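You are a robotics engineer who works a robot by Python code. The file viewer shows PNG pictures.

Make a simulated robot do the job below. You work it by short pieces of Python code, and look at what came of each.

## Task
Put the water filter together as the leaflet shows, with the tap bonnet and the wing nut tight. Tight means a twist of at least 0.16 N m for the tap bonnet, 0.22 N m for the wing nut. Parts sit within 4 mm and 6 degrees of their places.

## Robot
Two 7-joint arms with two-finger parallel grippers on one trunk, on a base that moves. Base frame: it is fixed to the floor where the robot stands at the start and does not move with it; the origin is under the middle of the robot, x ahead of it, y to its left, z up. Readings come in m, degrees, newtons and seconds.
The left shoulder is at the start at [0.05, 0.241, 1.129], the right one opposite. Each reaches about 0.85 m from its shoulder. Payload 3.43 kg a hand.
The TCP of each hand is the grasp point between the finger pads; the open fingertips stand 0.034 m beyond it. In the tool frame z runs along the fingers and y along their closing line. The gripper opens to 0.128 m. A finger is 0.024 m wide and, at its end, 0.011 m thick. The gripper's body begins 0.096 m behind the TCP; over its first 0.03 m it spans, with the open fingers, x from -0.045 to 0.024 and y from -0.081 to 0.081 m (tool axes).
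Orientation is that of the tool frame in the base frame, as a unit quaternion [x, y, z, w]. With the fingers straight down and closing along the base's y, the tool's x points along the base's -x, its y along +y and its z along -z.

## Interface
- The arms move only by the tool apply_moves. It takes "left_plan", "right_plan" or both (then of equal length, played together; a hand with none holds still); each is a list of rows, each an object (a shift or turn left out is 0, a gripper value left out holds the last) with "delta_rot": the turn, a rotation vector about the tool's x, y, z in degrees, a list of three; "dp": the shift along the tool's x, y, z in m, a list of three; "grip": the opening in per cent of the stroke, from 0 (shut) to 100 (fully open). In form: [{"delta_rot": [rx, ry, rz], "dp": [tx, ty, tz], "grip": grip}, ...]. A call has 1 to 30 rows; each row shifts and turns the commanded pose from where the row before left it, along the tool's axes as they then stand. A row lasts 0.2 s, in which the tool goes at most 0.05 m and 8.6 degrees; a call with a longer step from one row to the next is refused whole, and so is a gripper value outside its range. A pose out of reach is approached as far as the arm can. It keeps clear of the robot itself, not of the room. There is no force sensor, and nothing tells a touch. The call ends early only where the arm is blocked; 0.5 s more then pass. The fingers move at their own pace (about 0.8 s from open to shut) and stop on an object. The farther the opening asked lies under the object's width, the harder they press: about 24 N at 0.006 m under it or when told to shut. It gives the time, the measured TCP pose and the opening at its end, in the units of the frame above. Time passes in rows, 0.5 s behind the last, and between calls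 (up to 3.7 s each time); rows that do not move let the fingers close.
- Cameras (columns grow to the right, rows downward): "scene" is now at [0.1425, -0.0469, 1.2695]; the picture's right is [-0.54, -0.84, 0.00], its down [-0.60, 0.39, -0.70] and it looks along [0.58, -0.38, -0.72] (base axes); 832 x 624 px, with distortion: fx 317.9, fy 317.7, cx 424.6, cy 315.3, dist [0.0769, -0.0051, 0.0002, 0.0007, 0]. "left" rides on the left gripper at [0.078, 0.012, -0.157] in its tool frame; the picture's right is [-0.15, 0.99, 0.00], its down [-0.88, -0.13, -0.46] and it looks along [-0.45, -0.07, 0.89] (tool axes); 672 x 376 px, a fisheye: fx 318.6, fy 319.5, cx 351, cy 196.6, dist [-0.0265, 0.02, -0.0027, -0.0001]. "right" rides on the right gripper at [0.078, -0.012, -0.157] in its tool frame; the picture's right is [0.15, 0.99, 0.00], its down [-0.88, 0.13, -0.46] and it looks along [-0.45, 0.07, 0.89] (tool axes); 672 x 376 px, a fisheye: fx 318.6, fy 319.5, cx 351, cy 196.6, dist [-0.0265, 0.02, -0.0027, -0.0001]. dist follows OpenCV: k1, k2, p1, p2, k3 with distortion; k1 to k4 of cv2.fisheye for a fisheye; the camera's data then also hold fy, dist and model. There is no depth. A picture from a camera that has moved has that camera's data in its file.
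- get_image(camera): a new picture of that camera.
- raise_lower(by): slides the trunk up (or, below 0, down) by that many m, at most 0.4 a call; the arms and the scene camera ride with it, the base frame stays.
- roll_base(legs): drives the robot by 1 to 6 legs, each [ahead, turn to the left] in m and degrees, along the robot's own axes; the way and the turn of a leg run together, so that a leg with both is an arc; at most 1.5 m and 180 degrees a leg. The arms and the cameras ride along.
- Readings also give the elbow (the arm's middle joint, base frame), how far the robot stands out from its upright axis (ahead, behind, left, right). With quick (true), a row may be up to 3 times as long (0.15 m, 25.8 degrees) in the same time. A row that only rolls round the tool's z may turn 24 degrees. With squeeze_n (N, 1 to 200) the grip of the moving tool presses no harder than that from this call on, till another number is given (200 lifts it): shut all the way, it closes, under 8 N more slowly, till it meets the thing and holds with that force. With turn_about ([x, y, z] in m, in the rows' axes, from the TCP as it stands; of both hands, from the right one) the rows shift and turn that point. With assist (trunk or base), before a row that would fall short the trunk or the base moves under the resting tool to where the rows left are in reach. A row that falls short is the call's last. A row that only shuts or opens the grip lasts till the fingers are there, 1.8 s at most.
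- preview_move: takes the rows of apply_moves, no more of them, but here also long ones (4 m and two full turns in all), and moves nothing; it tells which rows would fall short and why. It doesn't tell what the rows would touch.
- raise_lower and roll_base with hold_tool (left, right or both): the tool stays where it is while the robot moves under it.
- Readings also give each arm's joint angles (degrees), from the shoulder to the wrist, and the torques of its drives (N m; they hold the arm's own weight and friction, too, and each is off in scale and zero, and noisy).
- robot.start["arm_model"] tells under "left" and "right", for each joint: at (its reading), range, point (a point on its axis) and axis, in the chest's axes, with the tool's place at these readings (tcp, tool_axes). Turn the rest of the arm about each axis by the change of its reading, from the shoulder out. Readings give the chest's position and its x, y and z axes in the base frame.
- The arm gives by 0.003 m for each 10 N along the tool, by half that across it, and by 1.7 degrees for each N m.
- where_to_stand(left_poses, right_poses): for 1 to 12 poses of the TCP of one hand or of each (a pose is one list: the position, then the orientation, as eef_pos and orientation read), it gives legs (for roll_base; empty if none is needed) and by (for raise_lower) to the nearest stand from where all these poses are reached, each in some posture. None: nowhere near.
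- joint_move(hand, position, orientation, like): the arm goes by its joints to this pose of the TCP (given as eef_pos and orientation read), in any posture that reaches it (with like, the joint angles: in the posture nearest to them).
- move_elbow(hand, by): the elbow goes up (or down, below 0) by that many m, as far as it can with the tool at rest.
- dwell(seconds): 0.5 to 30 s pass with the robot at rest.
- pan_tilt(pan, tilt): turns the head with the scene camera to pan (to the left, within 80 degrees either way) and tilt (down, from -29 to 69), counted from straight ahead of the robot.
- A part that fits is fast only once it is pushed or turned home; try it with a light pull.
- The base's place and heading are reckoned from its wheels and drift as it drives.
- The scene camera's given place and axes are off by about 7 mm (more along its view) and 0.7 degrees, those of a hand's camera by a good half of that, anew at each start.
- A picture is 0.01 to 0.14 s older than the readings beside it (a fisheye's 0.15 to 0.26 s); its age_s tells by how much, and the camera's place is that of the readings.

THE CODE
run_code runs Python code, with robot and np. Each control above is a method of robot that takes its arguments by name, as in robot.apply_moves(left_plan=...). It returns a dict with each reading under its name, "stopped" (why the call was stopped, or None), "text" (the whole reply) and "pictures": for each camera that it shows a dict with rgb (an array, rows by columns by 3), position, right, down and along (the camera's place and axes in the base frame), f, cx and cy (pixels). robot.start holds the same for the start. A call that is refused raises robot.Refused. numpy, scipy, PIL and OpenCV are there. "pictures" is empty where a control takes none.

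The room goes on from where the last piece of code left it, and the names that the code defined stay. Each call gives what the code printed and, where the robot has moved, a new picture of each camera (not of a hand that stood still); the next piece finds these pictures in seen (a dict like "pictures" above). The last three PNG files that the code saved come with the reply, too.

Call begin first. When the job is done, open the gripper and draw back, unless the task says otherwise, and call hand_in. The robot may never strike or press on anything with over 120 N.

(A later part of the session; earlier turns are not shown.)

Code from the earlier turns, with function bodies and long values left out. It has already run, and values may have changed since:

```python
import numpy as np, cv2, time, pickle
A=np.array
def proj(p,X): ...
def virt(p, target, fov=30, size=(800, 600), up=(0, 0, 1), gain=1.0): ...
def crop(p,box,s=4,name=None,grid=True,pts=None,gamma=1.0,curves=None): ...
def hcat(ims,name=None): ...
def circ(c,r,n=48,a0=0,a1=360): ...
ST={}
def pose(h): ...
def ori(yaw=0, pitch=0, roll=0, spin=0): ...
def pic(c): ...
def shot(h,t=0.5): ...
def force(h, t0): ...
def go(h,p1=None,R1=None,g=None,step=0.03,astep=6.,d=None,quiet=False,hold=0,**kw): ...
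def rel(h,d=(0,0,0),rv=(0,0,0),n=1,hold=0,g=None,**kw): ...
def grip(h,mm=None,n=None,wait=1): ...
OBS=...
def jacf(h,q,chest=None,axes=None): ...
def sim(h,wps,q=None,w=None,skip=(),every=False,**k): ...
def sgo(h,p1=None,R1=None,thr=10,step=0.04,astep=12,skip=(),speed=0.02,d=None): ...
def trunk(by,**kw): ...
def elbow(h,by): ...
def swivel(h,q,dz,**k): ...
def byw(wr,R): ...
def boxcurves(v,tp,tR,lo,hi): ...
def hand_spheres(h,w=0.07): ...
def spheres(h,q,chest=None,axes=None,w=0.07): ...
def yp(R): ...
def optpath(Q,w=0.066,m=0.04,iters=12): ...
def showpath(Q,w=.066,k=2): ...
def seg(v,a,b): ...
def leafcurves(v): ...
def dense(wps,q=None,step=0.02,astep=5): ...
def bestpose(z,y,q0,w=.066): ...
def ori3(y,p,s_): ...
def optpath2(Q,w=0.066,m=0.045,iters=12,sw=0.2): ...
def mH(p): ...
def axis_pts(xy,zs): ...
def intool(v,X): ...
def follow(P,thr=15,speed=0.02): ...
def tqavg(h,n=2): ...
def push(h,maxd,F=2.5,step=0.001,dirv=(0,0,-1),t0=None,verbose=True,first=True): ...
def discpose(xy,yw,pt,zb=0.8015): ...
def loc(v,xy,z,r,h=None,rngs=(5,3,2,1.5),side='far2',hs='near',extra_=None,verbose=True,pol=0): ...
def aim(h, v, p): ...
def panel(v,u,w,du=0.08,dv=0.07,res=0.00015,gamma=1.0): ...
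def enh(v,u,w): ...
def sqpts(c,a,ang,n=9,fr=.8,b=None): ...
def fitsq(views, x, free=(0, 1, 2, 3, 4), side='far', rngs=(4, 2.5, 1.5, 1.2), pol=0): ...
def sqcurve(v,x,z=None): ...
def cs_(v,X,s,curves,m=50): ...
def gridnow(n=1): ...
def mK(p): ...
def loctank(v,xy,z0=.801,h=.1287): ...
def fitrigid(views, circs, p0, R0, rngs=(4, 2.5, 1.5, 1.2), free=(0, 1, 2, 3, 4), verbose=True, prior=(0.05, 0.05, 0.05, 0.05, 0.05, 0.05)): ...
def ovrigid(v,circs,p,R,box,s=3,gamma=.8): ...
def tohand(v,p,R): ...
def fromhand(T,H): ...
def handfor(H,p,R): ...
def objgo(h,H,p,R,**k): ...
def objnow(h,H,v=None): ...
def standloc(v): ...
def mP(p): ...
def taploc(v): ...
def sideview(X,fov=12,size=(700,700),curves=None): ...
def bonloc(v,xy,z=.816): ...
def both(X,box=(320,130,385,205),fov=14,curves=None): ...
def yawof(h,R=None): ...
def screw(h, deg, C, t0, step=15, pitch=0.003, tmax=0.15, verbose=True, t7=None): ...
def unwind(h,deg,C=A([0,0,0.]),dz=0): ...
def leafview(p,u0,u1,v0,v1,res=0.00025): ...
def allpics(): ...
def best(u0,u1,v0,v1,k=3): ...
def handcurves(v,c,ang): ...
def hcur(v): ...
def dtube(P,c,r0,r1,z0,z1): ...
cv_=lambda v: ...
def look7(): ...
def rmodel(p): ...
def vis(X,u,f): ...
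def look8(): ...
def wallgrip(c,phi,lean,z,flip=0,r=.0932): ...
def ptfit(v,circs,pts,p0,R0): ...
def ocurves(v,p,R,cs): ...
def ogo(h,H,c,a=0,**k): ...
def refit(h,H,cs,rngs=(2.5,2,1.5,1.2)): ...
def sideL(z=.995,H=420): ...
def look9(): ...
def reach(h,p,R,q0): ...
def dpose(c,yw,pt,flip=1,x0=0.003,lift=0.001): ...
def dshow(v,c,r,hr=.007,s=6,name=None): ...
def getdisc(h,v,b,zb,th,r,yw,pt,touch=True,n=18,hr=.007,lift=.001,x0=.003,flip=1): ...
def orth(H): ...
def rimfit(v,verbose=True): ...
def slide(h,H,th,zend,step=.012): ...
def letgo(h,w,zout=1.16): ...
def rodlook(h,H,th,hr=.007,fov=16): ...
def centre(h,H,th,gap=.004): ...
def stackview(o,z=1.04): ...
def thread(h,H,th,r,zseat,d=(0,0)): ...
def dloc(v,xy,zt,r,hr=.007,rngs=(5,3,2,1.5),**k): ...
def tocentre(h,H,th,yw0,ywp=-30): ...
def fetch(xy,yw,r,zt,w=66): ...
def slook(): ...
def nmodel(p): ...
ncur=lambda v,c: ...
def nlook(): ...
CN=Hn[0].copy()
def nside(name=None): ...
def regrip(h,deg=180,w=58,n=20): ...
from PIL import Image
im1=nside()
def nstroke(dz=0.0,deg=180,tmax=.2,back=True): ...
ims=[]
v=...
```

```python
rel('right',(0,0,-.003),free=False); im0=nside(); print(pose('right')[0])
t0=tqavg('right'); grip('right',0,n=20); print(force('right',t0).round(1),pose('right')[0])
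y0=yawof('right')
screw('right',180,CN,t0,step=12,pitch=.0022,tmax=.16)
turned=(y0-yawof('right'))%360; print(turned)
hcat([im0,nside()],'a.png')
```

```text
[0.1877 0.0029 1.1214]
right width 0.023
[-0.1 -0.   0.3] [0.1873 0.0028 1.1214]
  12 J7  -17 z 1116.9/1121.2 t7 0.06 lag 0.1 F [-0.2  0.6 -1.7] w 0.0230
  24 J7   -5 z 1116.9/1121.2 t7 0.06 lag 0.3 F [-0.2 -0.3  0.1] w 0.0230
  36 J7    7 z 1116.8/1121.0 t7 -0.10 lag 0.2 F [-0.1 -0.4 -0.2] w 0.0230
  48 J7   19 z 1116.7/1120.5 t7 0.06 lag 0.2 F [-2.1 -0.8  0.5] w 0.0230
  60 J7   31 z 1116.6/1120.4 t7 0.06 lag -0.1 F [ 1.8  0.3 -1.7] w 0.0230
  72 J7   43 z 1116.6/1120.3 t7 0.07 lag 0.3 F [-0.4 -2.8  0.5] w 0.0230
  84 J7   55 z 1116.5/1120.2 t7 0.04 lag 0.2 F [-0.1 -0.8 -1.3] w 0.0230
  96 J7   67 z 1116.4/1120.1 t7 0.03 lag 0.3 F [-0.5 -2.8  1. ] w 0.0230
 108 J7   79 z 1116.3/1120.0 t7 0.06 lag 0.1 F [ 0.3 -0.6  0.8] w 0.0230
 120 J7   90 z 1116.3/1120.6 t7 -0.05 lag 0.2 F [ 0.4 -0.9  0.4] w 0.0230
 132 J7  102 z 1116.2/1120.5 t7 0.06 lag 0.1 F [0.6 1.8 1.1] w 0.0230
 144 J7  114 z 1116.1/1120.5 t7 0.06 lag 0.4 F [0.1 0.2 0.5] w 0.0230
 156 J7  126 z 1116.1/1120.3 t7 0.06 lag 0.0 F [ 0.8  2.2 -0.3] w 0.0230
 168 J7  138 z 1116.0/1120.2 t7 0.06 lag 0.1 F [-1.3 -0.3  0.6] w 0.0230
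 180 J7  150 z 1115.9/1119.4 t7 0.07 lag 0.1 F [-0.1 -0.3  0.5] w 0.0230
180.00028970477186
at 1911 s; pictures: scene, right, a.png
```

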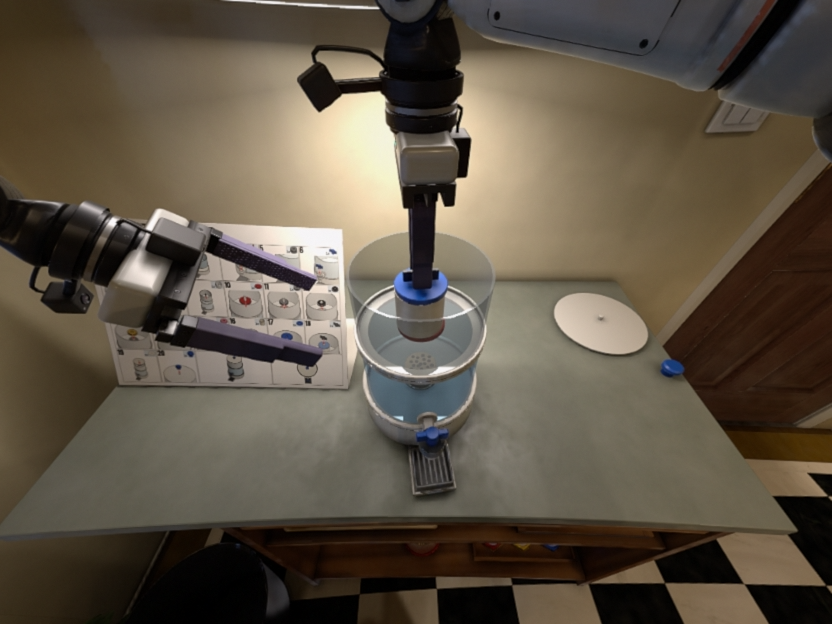

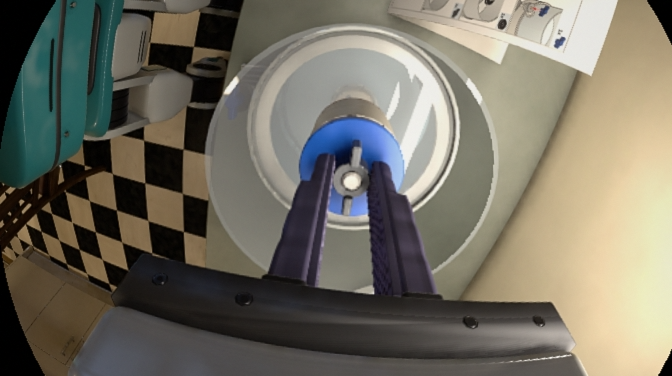

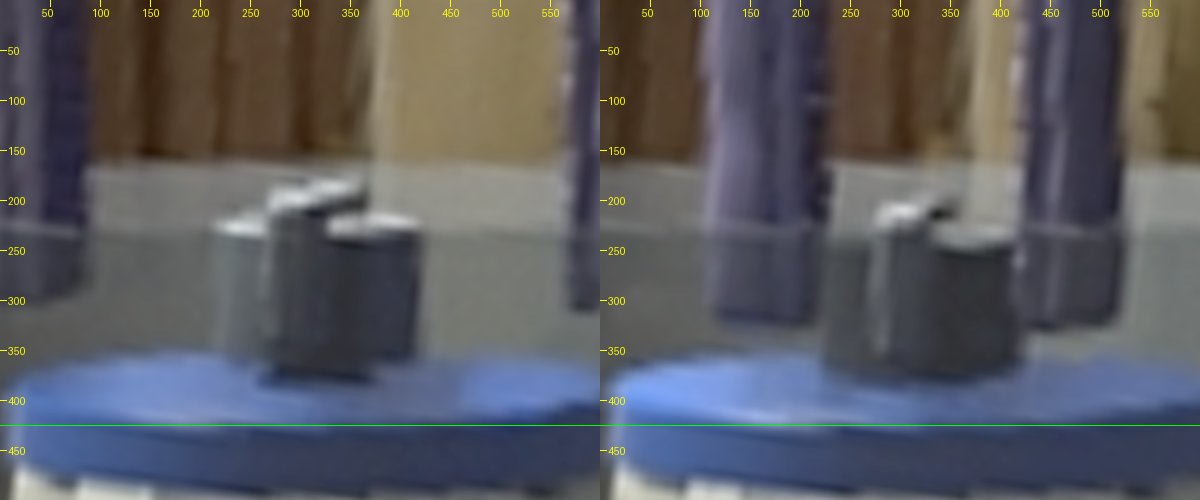

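```python
v,e=regrip('right')
rel('right',(0,0,-.0025),free=False); print(pose('right')[0])
hcat([nside(),Image.fromarray(v['rgb'])],'a.png')
```

```text
right width 0.0586
J7 -28.9 yaw 96.7 [0.1879 0.0027 1.1206] [0.1875 0.0013 1.1171]
axis off [ 0.2 -0.5] tcp [0.1874 0.0021 1.1208]
[0.1871 0.0041 1.1187]
at 1920 s; pictures: scene, right, a.png
```

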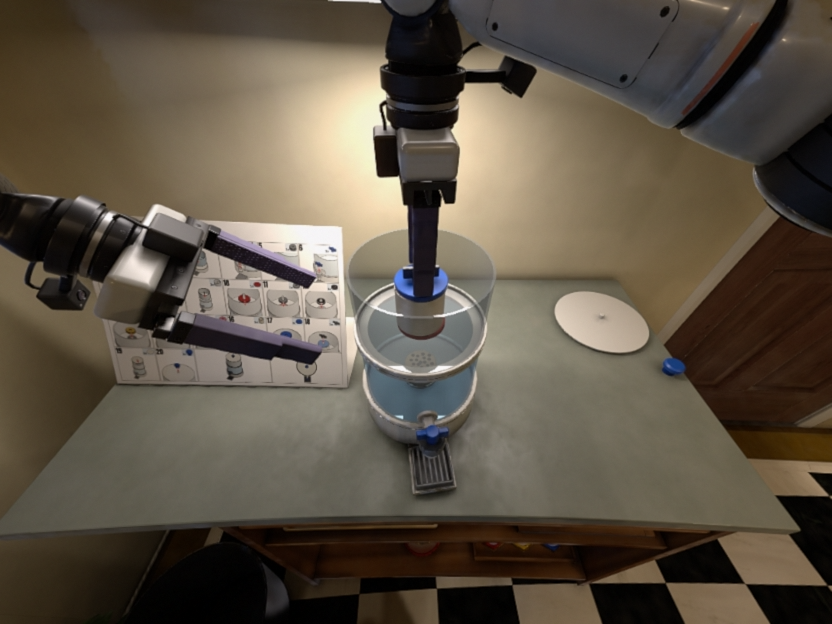

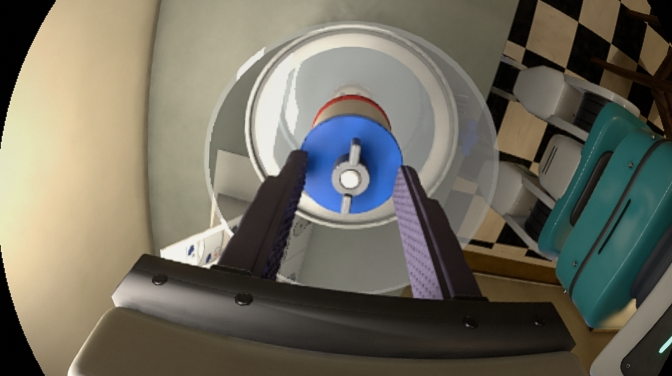

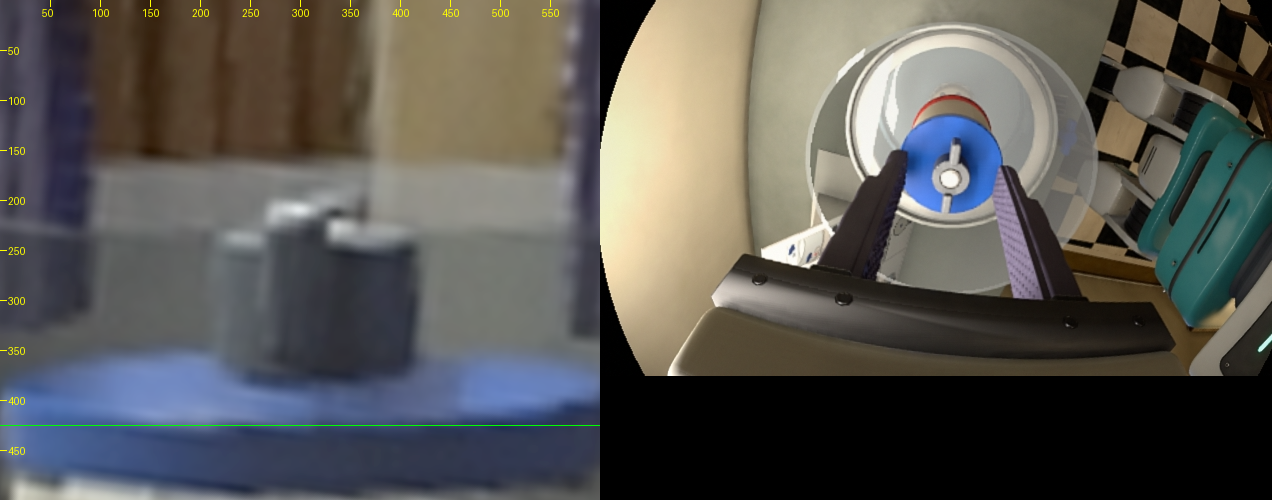

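```python
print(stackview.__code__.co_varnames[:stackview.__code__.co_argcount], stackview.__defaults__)
vs=pic('scene'); vl=pic('left')
q1=virt(vs,A([.189,.001,1.03]),4.5,(700,800)); q2=virt(vl,A([.189,.001,1.04]),4.0,(700,800))
hcat([crop(q1,(0,0,700,800),1,gamma=.8),crop(q2,(0,0,700,800),1,gamma=.8)],'a.png')
```

```text
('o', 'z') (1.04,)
at 1920 s; pictures: a.png
```

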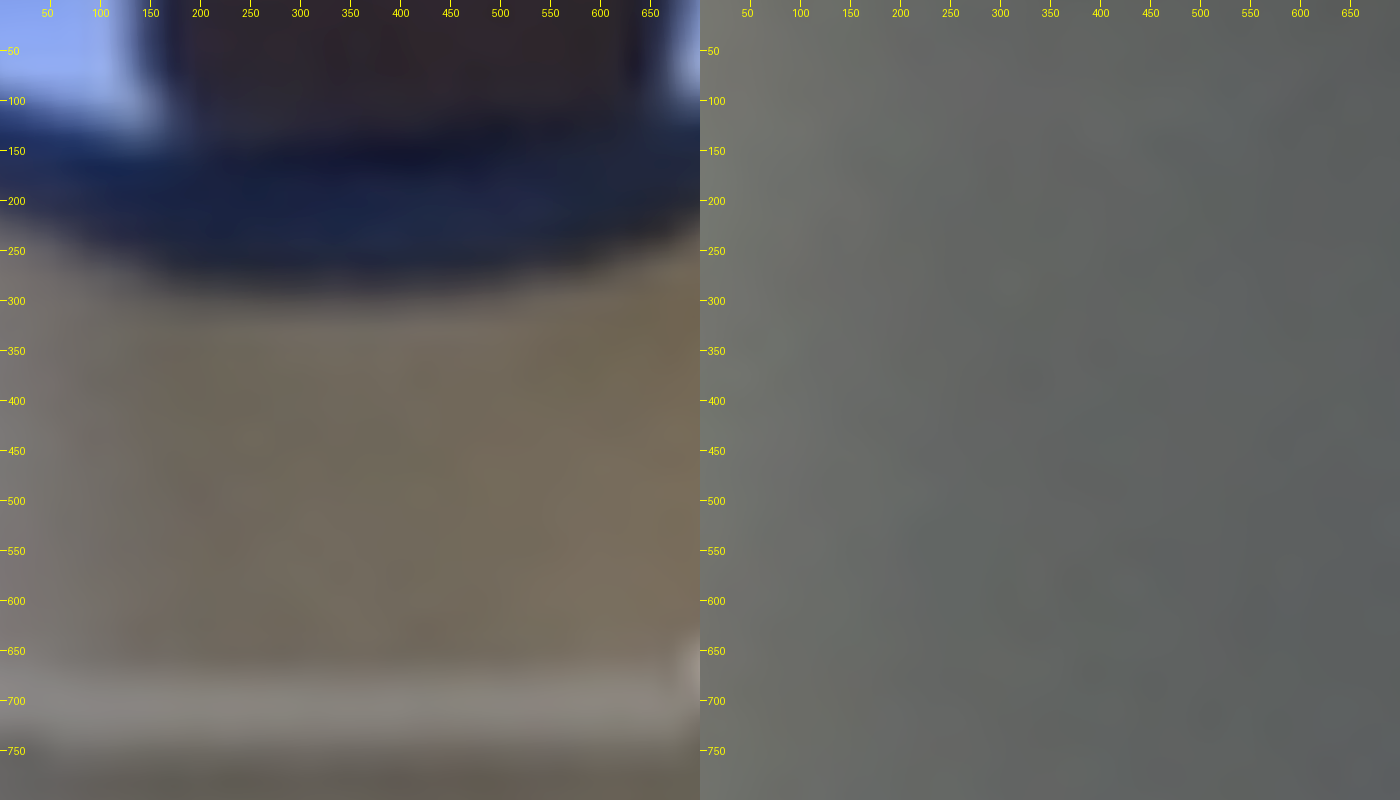

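```python
q1=virt(vs,A([.189,.001,1.03]),22,(700,800)); q2=virt(vl,A([.189,.001,1.04]),30,(700,800))
hcat([crop(q1,(0,0,700,800),1,gamma=.8),crop(q2,(0,0,700,800),1,gamma=.8)],'a.png')
```

```text
at 1920 s; pictures: a.png
```

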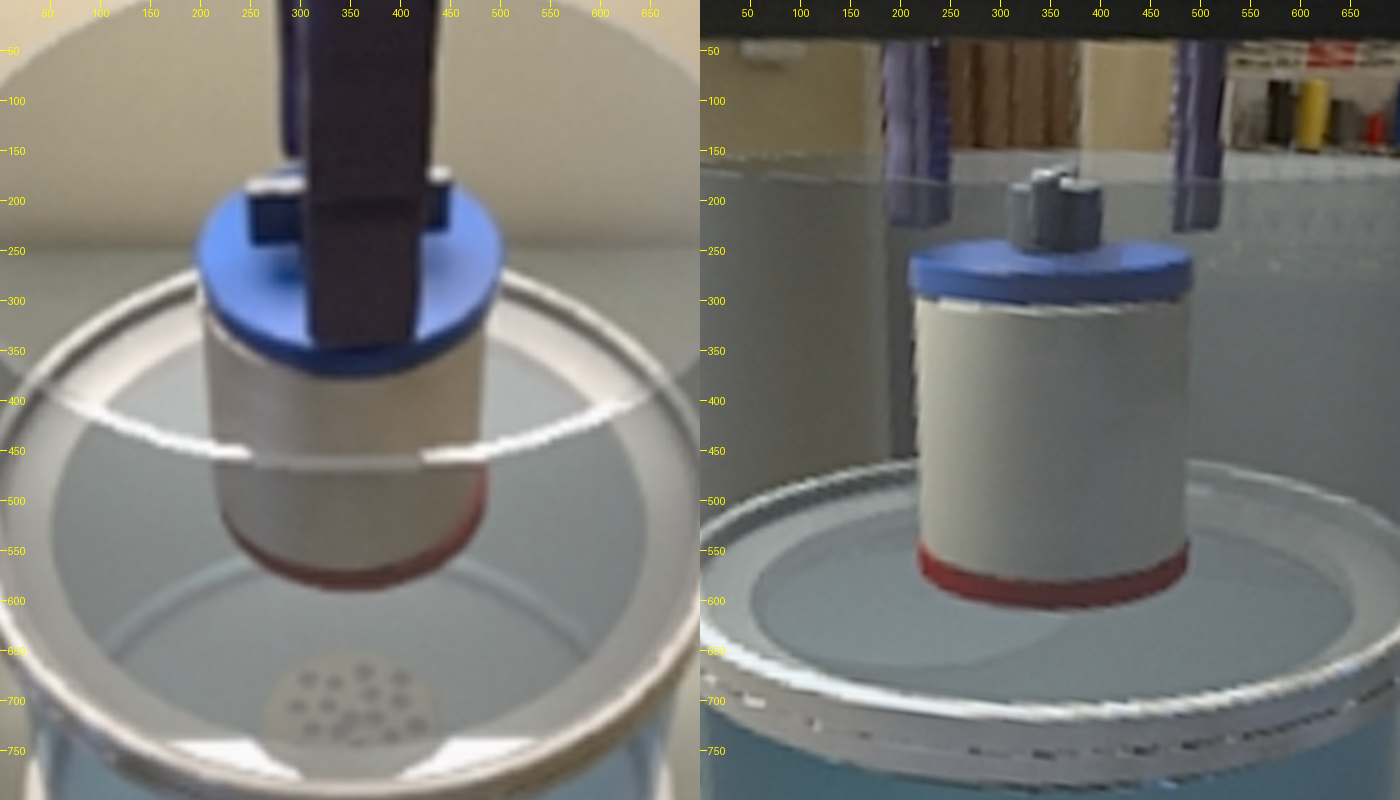

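```python
t0=tqavg('right',3); grip('right',0,n=200); print(force('right',t0).round(1),pose('right')[0],ST['right_width'])
for k in range(4):
    rel('right',(0,0,-.0008),free=False); F=force('right',t0); print(F.round(1))
    if F[2]>5: break
y0=yawof('right')
screw('right',180,CN,t0,step=6,pitch=.0022,tmax=.15)
turned=(y0-yawof('right'))%360; print(turned)
hcat([nside()],'a.png')
```

```text
right width 0.0231
[-0.3 -0.3  0.2] [0.187  0.0042 1.1188] 0.0231
[-0.4 -0.4  0.2]
[-0.9 -2.4 -1.3]
[-0.6 -1.3 -3.7]
[-0.6 -0.8 -2.8]
   6 J7  -23 z 1111.4/1118.7 t7 0.06 lag 0.8 F [-1.1 -2.1 -2.8] w 0.0231
  12 J7  -17 z 1111.3/1118.7 t7 0.05 lag 0.5 F [-1.2 -2.7 -2.5] w 0.0231
  18 J7  -11 z 1111.3/1118.6 t7 0.06 lag 0.8 F [-1.2 -2.3 -2.7] w 0.0231
  24 J7   -5 z 1111.3/1118.6 t7 0.04 lag 0.7 F [-0.9 -0.7 -2.9] w 0.0231
  30 J7    1 z 1111.2/1118.5 t7 0.06 lag 0.7 F [-1.2 -2.6 -2.9] w 0.0231
  36 J7    7 z 1111.2/1118.4 t7 0.07 lag 0.5 F [-0.7 -0.8 -4.5] w 0.0231
  42 J7   13 z 1111.1/1118.4 t7 0.06 lag 0.5 F [-0.5 -0.8 -3.2] w 0.0231
  48 J7   19 z 1111.1/1118.3 t7 0.04 lag 0.5 F [-0.6 -0.8 -4.6] w 0.0231
  54 J7   25 z 1111.1/1118.3 t7 0.06 lag 0.6 F [-0.5 -0.2 -2.9] w 0.0231
  60 J7   31 z 1111.0/1117.5 t7 0.06 lag 0.4 F [-2.4 -0.9 -1.8] w 0.0231
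  66 J7   37 z 1111.0/1117.5 t7 0.08 lag 0.3 F [-2.5 -0.8 -3.1] w 0.0231
  72 J7   43 z 1111.0/1117.4 t7 0.07 lag 0.5 F [-0.8 -0.7 -1.6] w 0.0231
  78 J7   49 z 1110.9/1117.4 t7 0.06 lag 0.5 F [-0.7 -0.5 -1.8] w 0.0231
  84 J7   55 z 1110.9/1117.3 t7 0.07 lag 0.5 F [-0.8 -0.4 -1.6] w 0.0231
  90 J7   61 z 1110.9/1117.3 t7 0.05 lag 0.6 F [-2.2 -1.  -2. ] w 0.0231
  96 J7   67 z 1110.8/1117.2 t7 0.05 lag 0.5 F [-2.2 -0.5 -1.8] w 0.0231
 102 J7   73 z 1110.8/1116.3 t7 0.05 lag 0.3 F [-2.2 -0.6 -1.9] w 0.0231
 108 J7   79 z 1110.7/1116.2 t7 0.06 lag 0.2 F [-1.8  1.1 -2.1] w 0.0231
 114 J7   85 z 1110.7/1116.2 t7 0.06 lag 0.2 F [ 0.2  2.4 -2.2] w 0.0231
 120 J7   91 z 1110.7/1116.1 t7 0.05 lag 0.1 F [-0.2  1.9 -2.4] w 0.0231
 126 J7   96 z 1110.6/1116.1 t7 0.06 lag 0.5 F [-0.1  2.  -2.7] w 0.0231
 132 J7  102 z 1110.6/1117.8 t7 0.19 lag 0.7 F [ 0.4  1.9 -3.7] w 0.0231
STOP None
131.4219755346245
at 1936 s; pictures: scene, right, a.png
```

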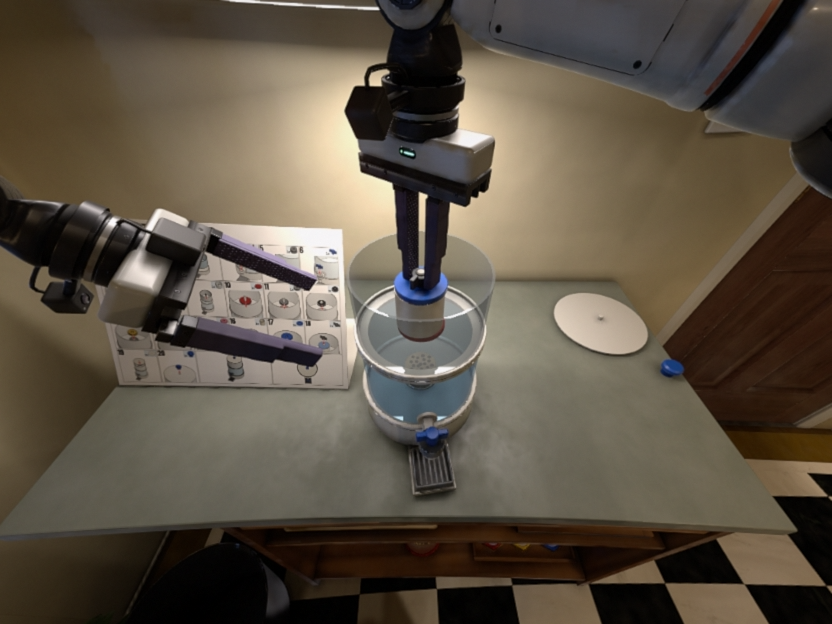

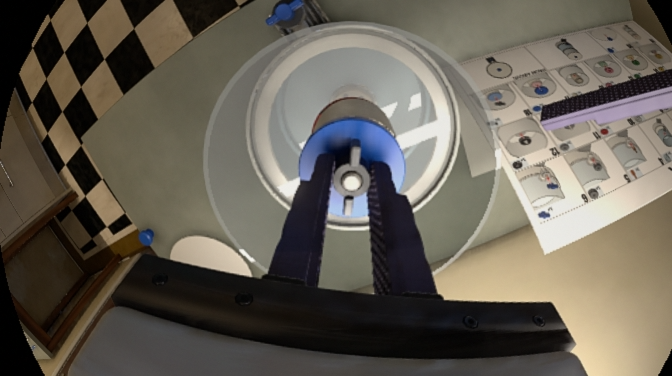

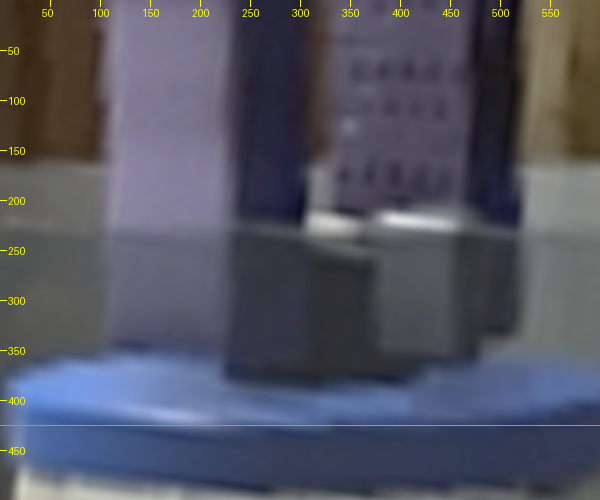

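```python
rel('right',(0,0,-.0012),free=False); print(force('right',t0).round(1),pose('right')[0])
va=shot('right')
y0=yawof('right')
screw('right',24,CN,t0,step=1.5,pitch=.0022,tmax=.42)
turned=(y0-yawof('right'))%360; print(turned)
vb=shot('right')
print((tqavg('right',3)-t0).round(3))
hcat([nside(),crop(va,(270,90,440,240),3.3,gamma=.8),crop(vb,(270,90,440,240),3.3,gamma=.8)],'a.png')
```

```text
[-0.3  0.8 -5.6] [0.1881 0.0021 1.1177]
   2 J7  104 z 1109.4/1117.6 t7 0.14 lag 0.7 F [ 0.9  1.1 -4.8] w 0.0227
   3 J7  106 z 1109.4/1117.5 t7 0.14 lag 0.5 F [ 1.2  2.8 -5.5] w 0.0226
   4 J7  107 z 1109.4/1117.4 t7 0.13 lag 0.4 F [ 1.4  3.2 -5.1] w 0.0230
   6 J7  108 z 1109.4/1117.3 t7 0.11 lag 0.6 F [-0.4  0.4 -4.9] w 0.0229
   8 J7  110 z 1109.4/1116.5 t7 0.11 lag 0.5 F [-0.3  0.3 -3.4] w 0.0228
   9 J7  112 z 1109.3/1116.5 t7 0.09 lag 0.6 F [-0.2  0.4 -3.5] w 0.0224
  10 J7  113 z 1109.3/1116.4 t7 0.01 lag 0.4 F [-0.2  0.8 -3.6] w 0.0223
  12 J7  115 z 1109.3/1116.3 t7 0.05 lag 0.4 F [-0.3  0.5 -3.6] w 0.0218
  14 J7  116 z 1109.3/1116.3 t7 0.03 lag 0.3 F [ 1.   1.2 -3.3] w 0.0215
  15 J7  118 z 1109.3/1116.2 t7 0.03 lag 0.3 F [ 1.2  1.5 -3.6] w 0.0215
  16 J7  119 z 1109.3/1115.3 t7 0.16 lag 0.6 F [-0.2  0.5 -3.4] w 0.0215
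  18 J7  120 z 1109.3/1115.3 t7 0.18 lag 0.9 F [-0.2  0.9 -3.5] w 0.0213
  20 J7  122 z 1109.3/1115.3 t7 0.19 lag 0.5 F [-0.8 -1.9 -3. ] w 0.0213
  21 J7  123 z 1109.3/1115.2 t7 0.21 lag 1.0 F [ 0.8  0.4 -3.3] w 0.0213
  22 J7  124 z 1109.3/1115.2 t7 0.23 lag 0.7 F [ 1.   0.9 -3.7] w 0.0213
  24 J7  126 z 1109.3/1115.2 t7 0.22 lag 1.0 F [ 1.2  1.  -3.3] w 0.0213
23.4637528690226
[-1.76   0.267 -0.863 -0.583 -0.007  0.343  0.117]
Traceback (most recent call last):
  File "code231", line 8, in <module>
    hcat([nside(),crop(va,(270,90,440,240),3.3,gamma=.8),crop(vb,(270,90,440,240),3.3,gamma=.8)],'a.png')
                  ~~~~^^^^^^^^^^^^^^^^^^^^^^^^^^^^^^^^^^
TypeError: 'float' object cannot be interpreted as an integer
at 1946 s; pictures: scene, right
```

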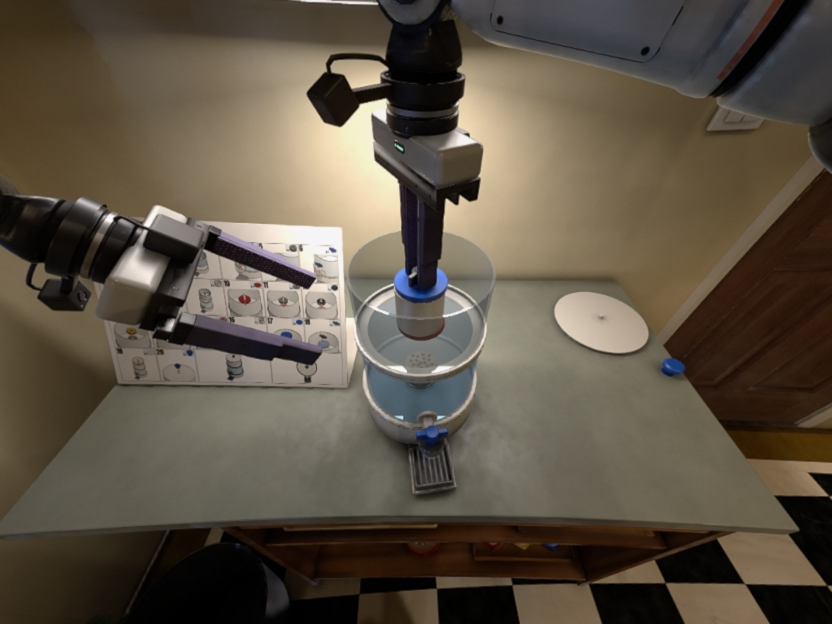

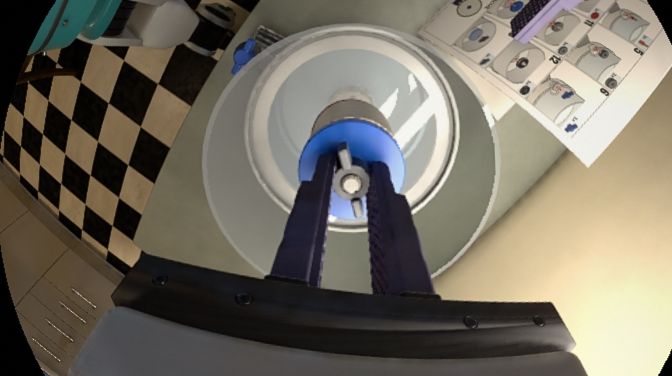

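```python
hcat([nside(),crop(va,(270,90,440,240),3,gamma=.8),crop(vb,(270,90,440,240),3,gamma=.8)],'a.png'); print(ST['right_joint angles'])
```

```text
[109.2, 8.0, -90.3, 73.8, 107.3, -97.1, 126.1]
at 1946 s; pictures: a.png
```

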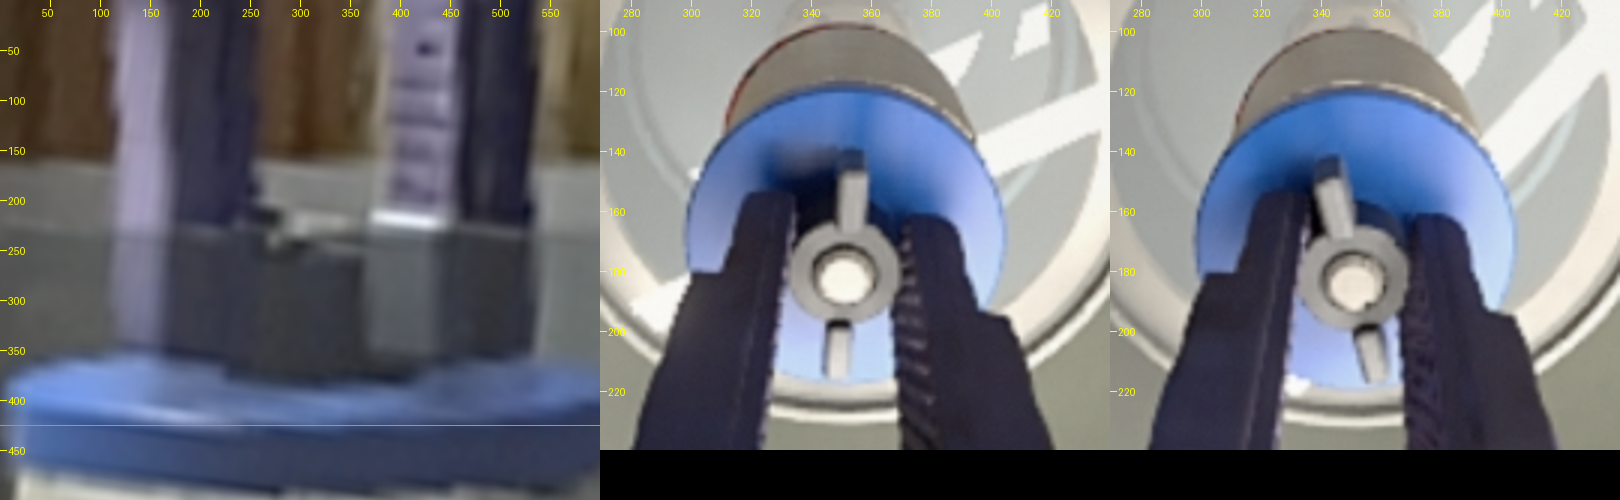

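```python
y0=yawof('right')
screw('right',24,CN,t0,step=1.5,pitch=0.0,tmax=.42)
turned=(y0-yawof('right'))%360; print(turned)
vc=shot('right')
print((tqavg('right',3)-t0).round(3))
hcat([nside(),crop(vb,(270,90,440,240),3,gamma=.8),crop(vc,(270,90,440,240),3,gamma=.8)],'a.png')
```

```text
2 J7  127 z 1109.3/1115.1 t7 0.23 lag 1.0 F [ 0.4 -1.5 -3. ] w 0.0213
   3 J7  128 z 1109.3/1115.1 t7 0.27 lag 1.0 F [ 0.7 -1.1 -3. ] w 0.0213
   4 J7  130 z 1109.3/1115.1 t7 0.29 lag 0.9 F [ 1.2  0.9 -3.6] w 0.0213
   6 J7  132 z 1109.3/1115.1 t7 0.27 lag 0.7 F [-0.1  0.7 -3.6] w 0.0213
   8 J7  133 z 1109.3/1115.1 t7 0.27 lag 1.2 F [ 0.7 -0.9 -3.1] w 0.0213
   9 J7  134 z 1109.3/1115.1 t7 0.30 lag 1.0 F [ 1.2  0.4 -3.3] w 0.0213
  10 J7  136 z 1109.3/1115.1 t7 0.28 lag 1.0 F [ 1.4  1.  -3.5] w 0.0213
  12 J7  137 z 1109.3/1115.1 t7 0.24 lag 1.0 F [ 1.   0.1 -2. ] w 0.0213
  14 J7  139 z 1109.3/1115.1 t7 0.28 lag 1.0 F [ 0.9 -1.1 -3.3] w 0.0213
  15 J7  140 z 1109.3/1115.0 t7 0.30 lag 1.1 F [ 0.9 -1.2 -3. ] w 0.0213
  16 J7  142 z 1109.3/1115.6 t7 0.29 lag 1.0 F [ 1.1 -0.8 -1.8] w 0.0213
  18 J7  143 z 1109.3/1115.6 t7 0.23 lag 0.9 F [ 1.8  0.7 -2. ] w 0.0213
  20 J7  145 z 1109.3/1115.6 t7 0.29 lag 0.8 F [ 0.5 -0.1 -2.2] w 0.0213
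  21 J7  146 z 1109.3/1115.6 t7 0.28 lag 0.9 F [ 0.8  0.1 -1.7] w 0.0213
  22 J7  148 z 1109.3/1115.6 t7 0.24 lag 0.6 F [ 0.  -0.4 -1.7] w 0.0213
  24 J7  150 z 1109.3/1117.8 t7 0.21 lag 0.5 F [ 0.3 -0.2 -1.8] w 0.0213
24.053786551976366
[-1.197  0.293 -0.567 -0.61   0.03   0.047  0.127]
at 1956 s; pictures: scene, right, a.png
```

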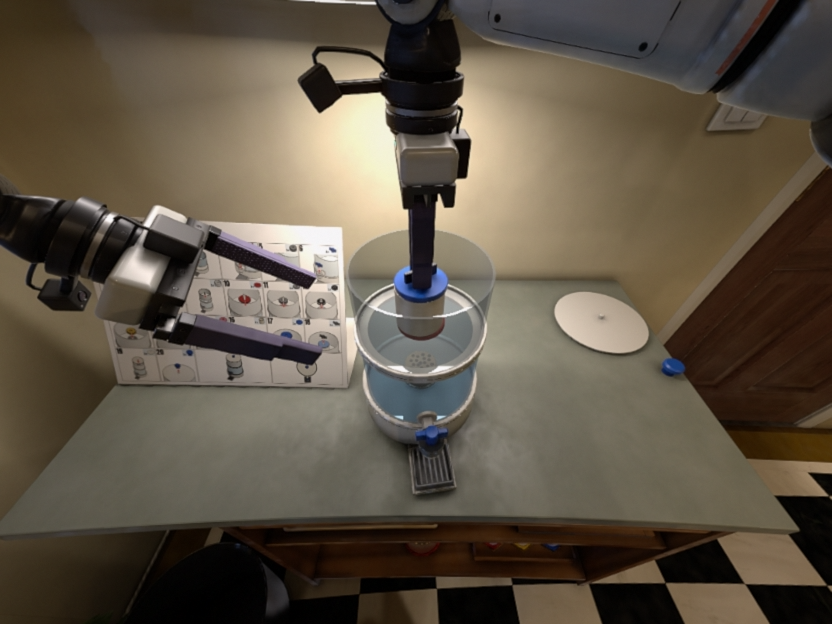

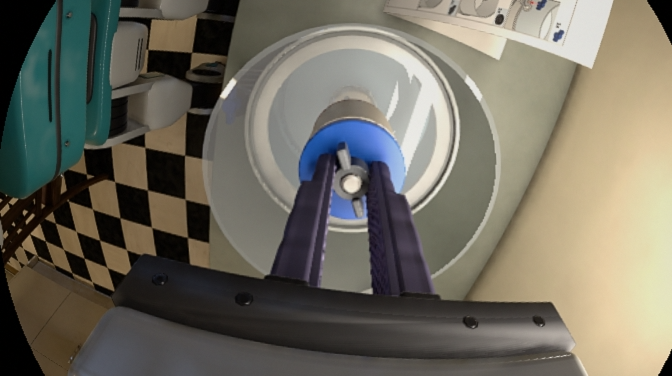

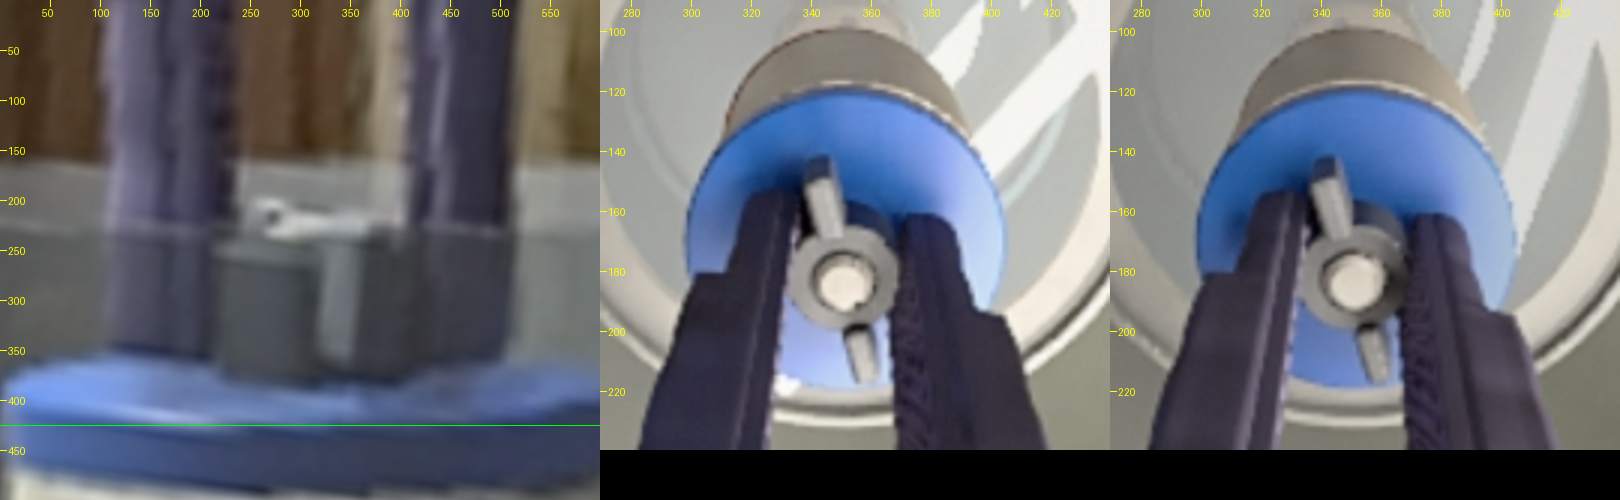

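```python
rel('right',(0,0,.002),free=False)
v,e=regrip('right')
pr=rimfit(v,False); print('rim',pr)
hcat([nside(),crop(v,(270,90,440,240),3,gamma=.8)],'a.png')
print(ori(-35,35).round(3)); print(pose('left'),ST['left_joint angles'])
phi=np.radians(55); er=A([np.cos(phi),np.sin(phi),0]); et=A([np.sin(phi),-np.cos(phi),0])
Rl=ori(-35,35); pl=A([pr[0],pr[1],1.1178])+er*.0927-et*.016
print(pl)
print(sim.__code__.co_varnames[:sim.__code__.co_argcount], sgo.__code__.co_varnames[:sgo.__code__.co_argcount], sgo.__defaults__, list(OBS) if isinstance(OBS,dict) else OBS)
```

```text
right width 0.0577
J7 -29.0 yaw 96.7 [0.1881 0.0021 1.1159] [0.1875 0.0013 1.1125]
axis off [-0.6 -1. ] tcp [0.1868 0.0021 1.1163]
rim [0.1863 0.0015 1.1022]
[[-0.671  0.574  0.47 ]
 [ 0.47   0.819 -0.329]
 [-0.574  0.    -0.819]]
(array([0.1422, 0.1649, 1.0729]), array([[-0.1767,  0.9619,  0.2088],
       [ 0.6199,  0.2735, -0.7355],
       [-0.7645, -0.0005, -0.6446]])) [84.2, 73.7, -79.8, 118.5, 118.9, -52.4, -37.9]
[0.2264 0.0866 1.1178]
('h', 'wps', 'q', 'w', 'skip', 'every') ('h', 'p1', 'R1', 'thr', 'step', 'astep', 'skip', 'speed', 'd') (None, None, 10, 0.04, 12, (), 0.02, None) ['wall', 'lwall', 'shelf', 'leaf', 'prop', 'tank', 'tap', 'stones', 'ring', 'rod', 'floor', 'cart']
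at 1965 s; pictures: scene, right, a.png
```

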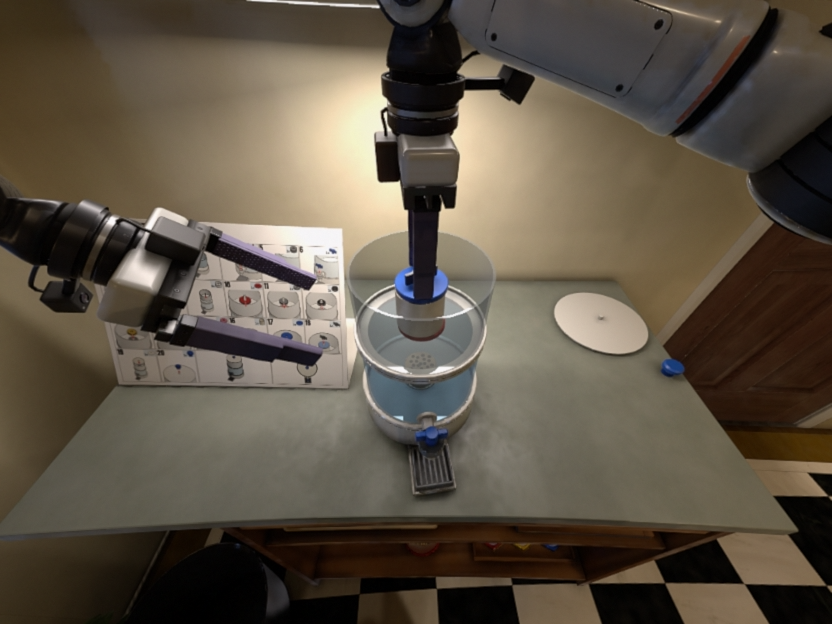

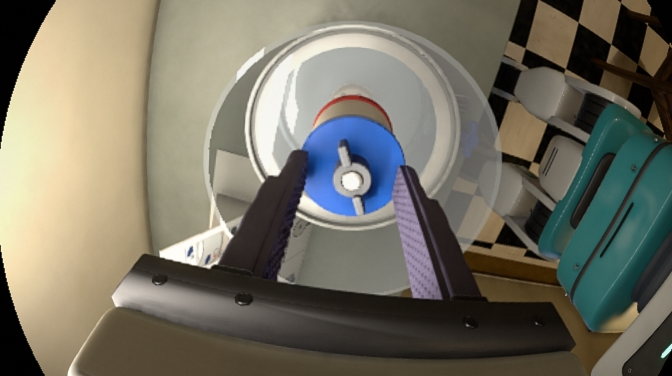

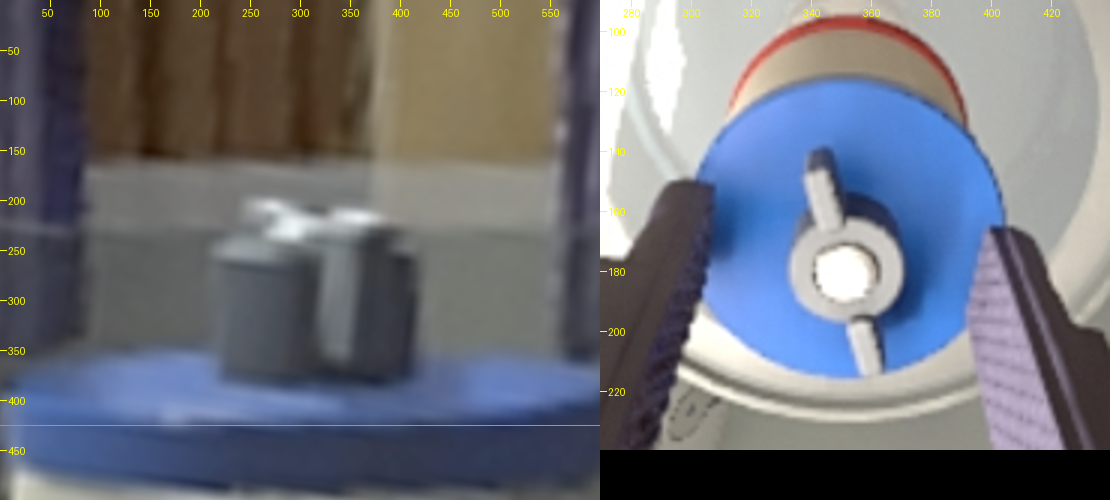

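```python
rel('right',(0,0,.0015),free=False)
Rl=ori(-35,55); print(Rl.round(3))
pl=A([pr[0],pr[1],1.1178])+er*.0927-et*.016
W=[(A([.13,.18,1.15]),ori(-74,50)),(A([.17,.15,1.16]),Rl),(pl+[0,0,.03],Rl),(pl,Rl)]
r=sim('left',W,w=.024)
print(type(r), r if len(str(r))<3000 else str(r)[:3000])
```

```text
[[-0.47   0.574  0.671]
 [ 0.329  0.819 -0.47 ]
 [-0.819  0.    -0.574]]
sim [0.13 0.18 1.15] min (49, 'tank', 58) end (69, 'tank', 58) err 0 [ 92.  75. -74. 117. 125. -63. -33.] el [-0.14  0.54  1.22]
sim [0.17 0.15 1.16] min (40, 'tank', 53) end (40, 'tank', 53) err 0 [ 99.  69. -79. 135.  74. -56.  40.] el [-0.12  0.53  1.23]
sim [0.226 0.087 1.148] min (21, 'tank', 58) end (21, 'tank', 58) err 0 [ 97.  52. -82. 124.  64. -56.  47.] el [-0.04  0.48  1.24]
sim [0.226 0.087 1.118] min (-2, 'tank', 58) end (-2, 'tank', 58) err 0 [ 93.  53. -84. 125.  58. -54.  49.] el [-0.04  0.48  1.22]
<class 'numpy.ndarray'> [ 93.309   52.6714 -84.2519 125.2458  57.9933 -54.1751  49.1358]
at 1965 s; pictures: scene
```

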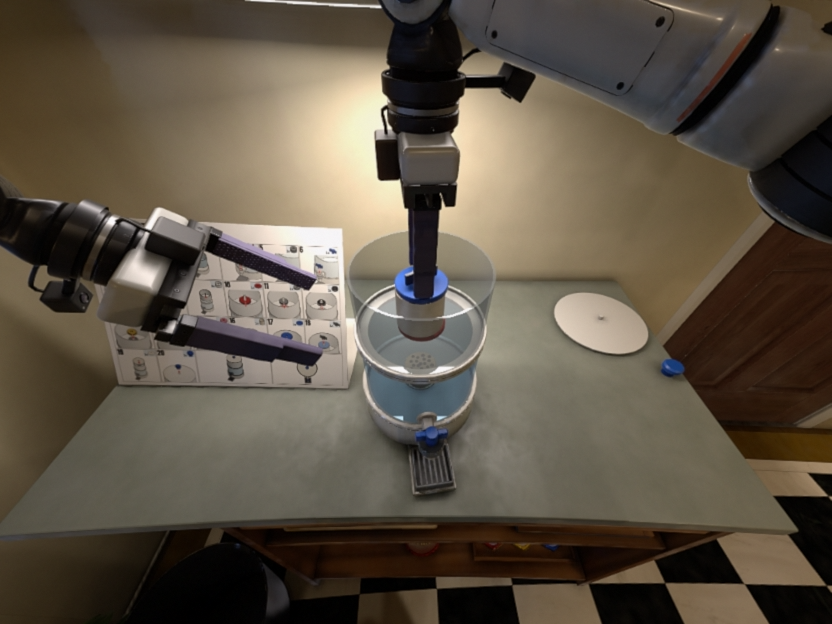

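```python
rel('right',(0,0,.015),free=False)
go('left',*W[0]); grip('left',24)
go('left',*W[1]); go('left',*W[2],step=.02)
vl=shot('left'); vr=pic('right')
try:
    prl=rimfit(vl,False); print('rim by left',prl)
except Exception as ex: print(ex)
print(pose('right')[0], pose('left')[0])
im=crop(vl,(200,60,520,300),4,curves=[proj(vl,circ(pr,.0947)),proj(vl,circ(pr,.0917))],gamma=.8); im.save('a.png')
```

```text
left at [0.1302 0.1798 1.1507] err [ 0.2 -0.2  0.7] [ 0.1  0.1 -0.1] w 0.1277 q [ 91  75 -72 117 125 -63 -33]
left width 0.024
left at [0.1701 0.1489 1.16  ] err [ 0.1 -1.1  0. ] [-0.1 -0.   0. ] w 0.024 q [102  69 -81 135  75 -56  40]
left at [0.2267 0.0874 1.1469] err [ 0.4  0.8 -0.9] [-0.   0.1 -0.1] w 0.024 q [ 98  52 -83 124  64 -56  47]
rim by left [0.1872 0.0019 1.1018]
[0.1888 0.0022 1.1335] [0.2265 0.0876 1.1469]
at 1974 s; pictures: scene, right, left, a.png
```

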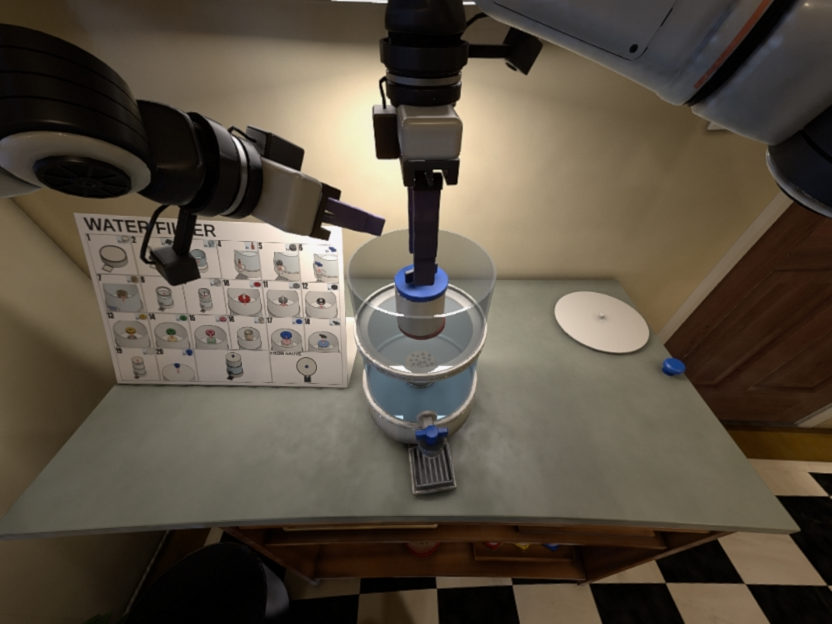

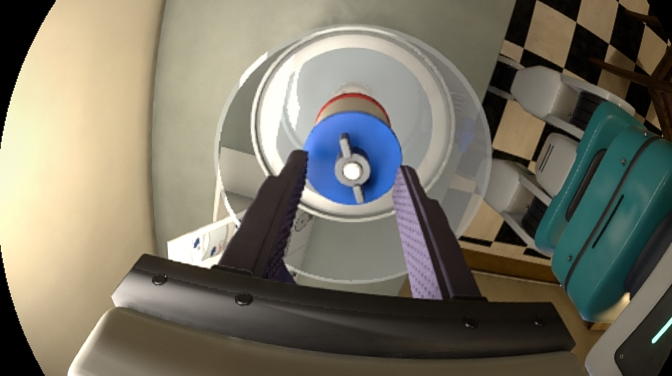

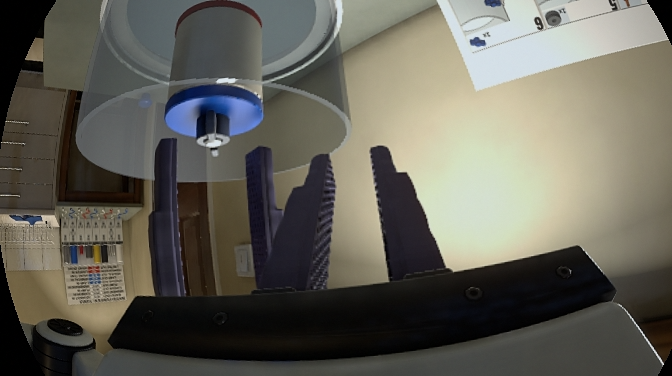

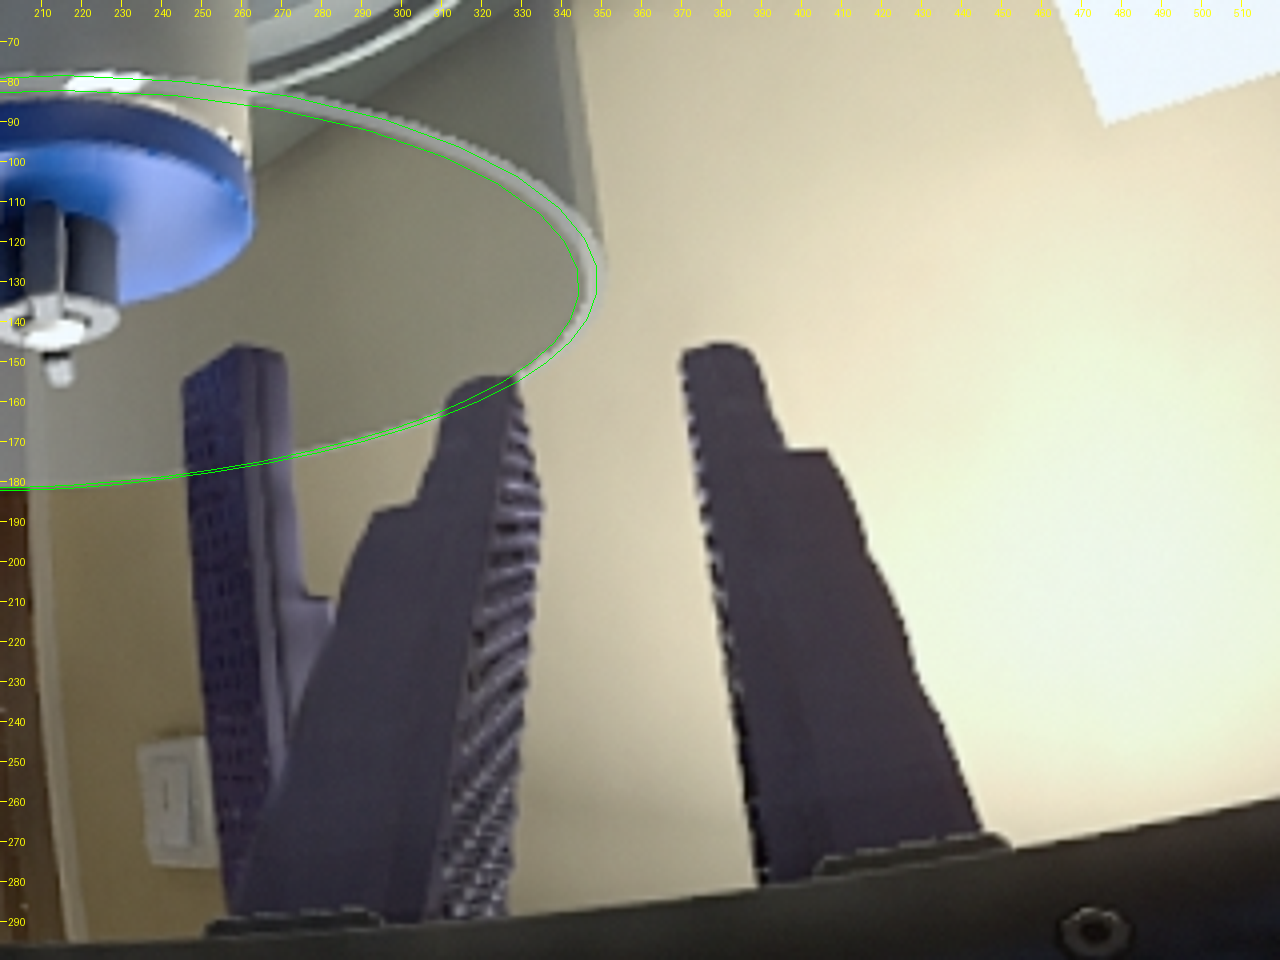

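```python
pl=A([prl[0],prl[1],1.1171])+er*.0927-et*.016
go('left',pl,Rl,step=.01)
vl=shot('left'); p2=rimfit(vl,False); print('rim',p2)
pt,Rt=vl['tcp']; print('radial of tcp',((pt-p2)@er).round(4),'tang',((pt-p2)@et).round(4),'dz',(pt-p2)[2].round(4))
im=crop(vl,(260,80,440,230),6,curves=[proj(vl,circ(p2,.0947)),proj(vl,circ(p2,.0917))],gamma=.8); im.save('a.png')
```

```text
left at [0.226  0.0869 1.1163] err [-1.3 -0.  -0.8] [-0.1 -0.   0. ] w 0.024 q [ 94  53 -84 125  58 -54  49]
rim [0.1875 0.0019 1.102 ]
radial of tcp 0.0913 tang -0.0159 dz 0.0141
at 1976 s; pictures: scene, left, a.png
```

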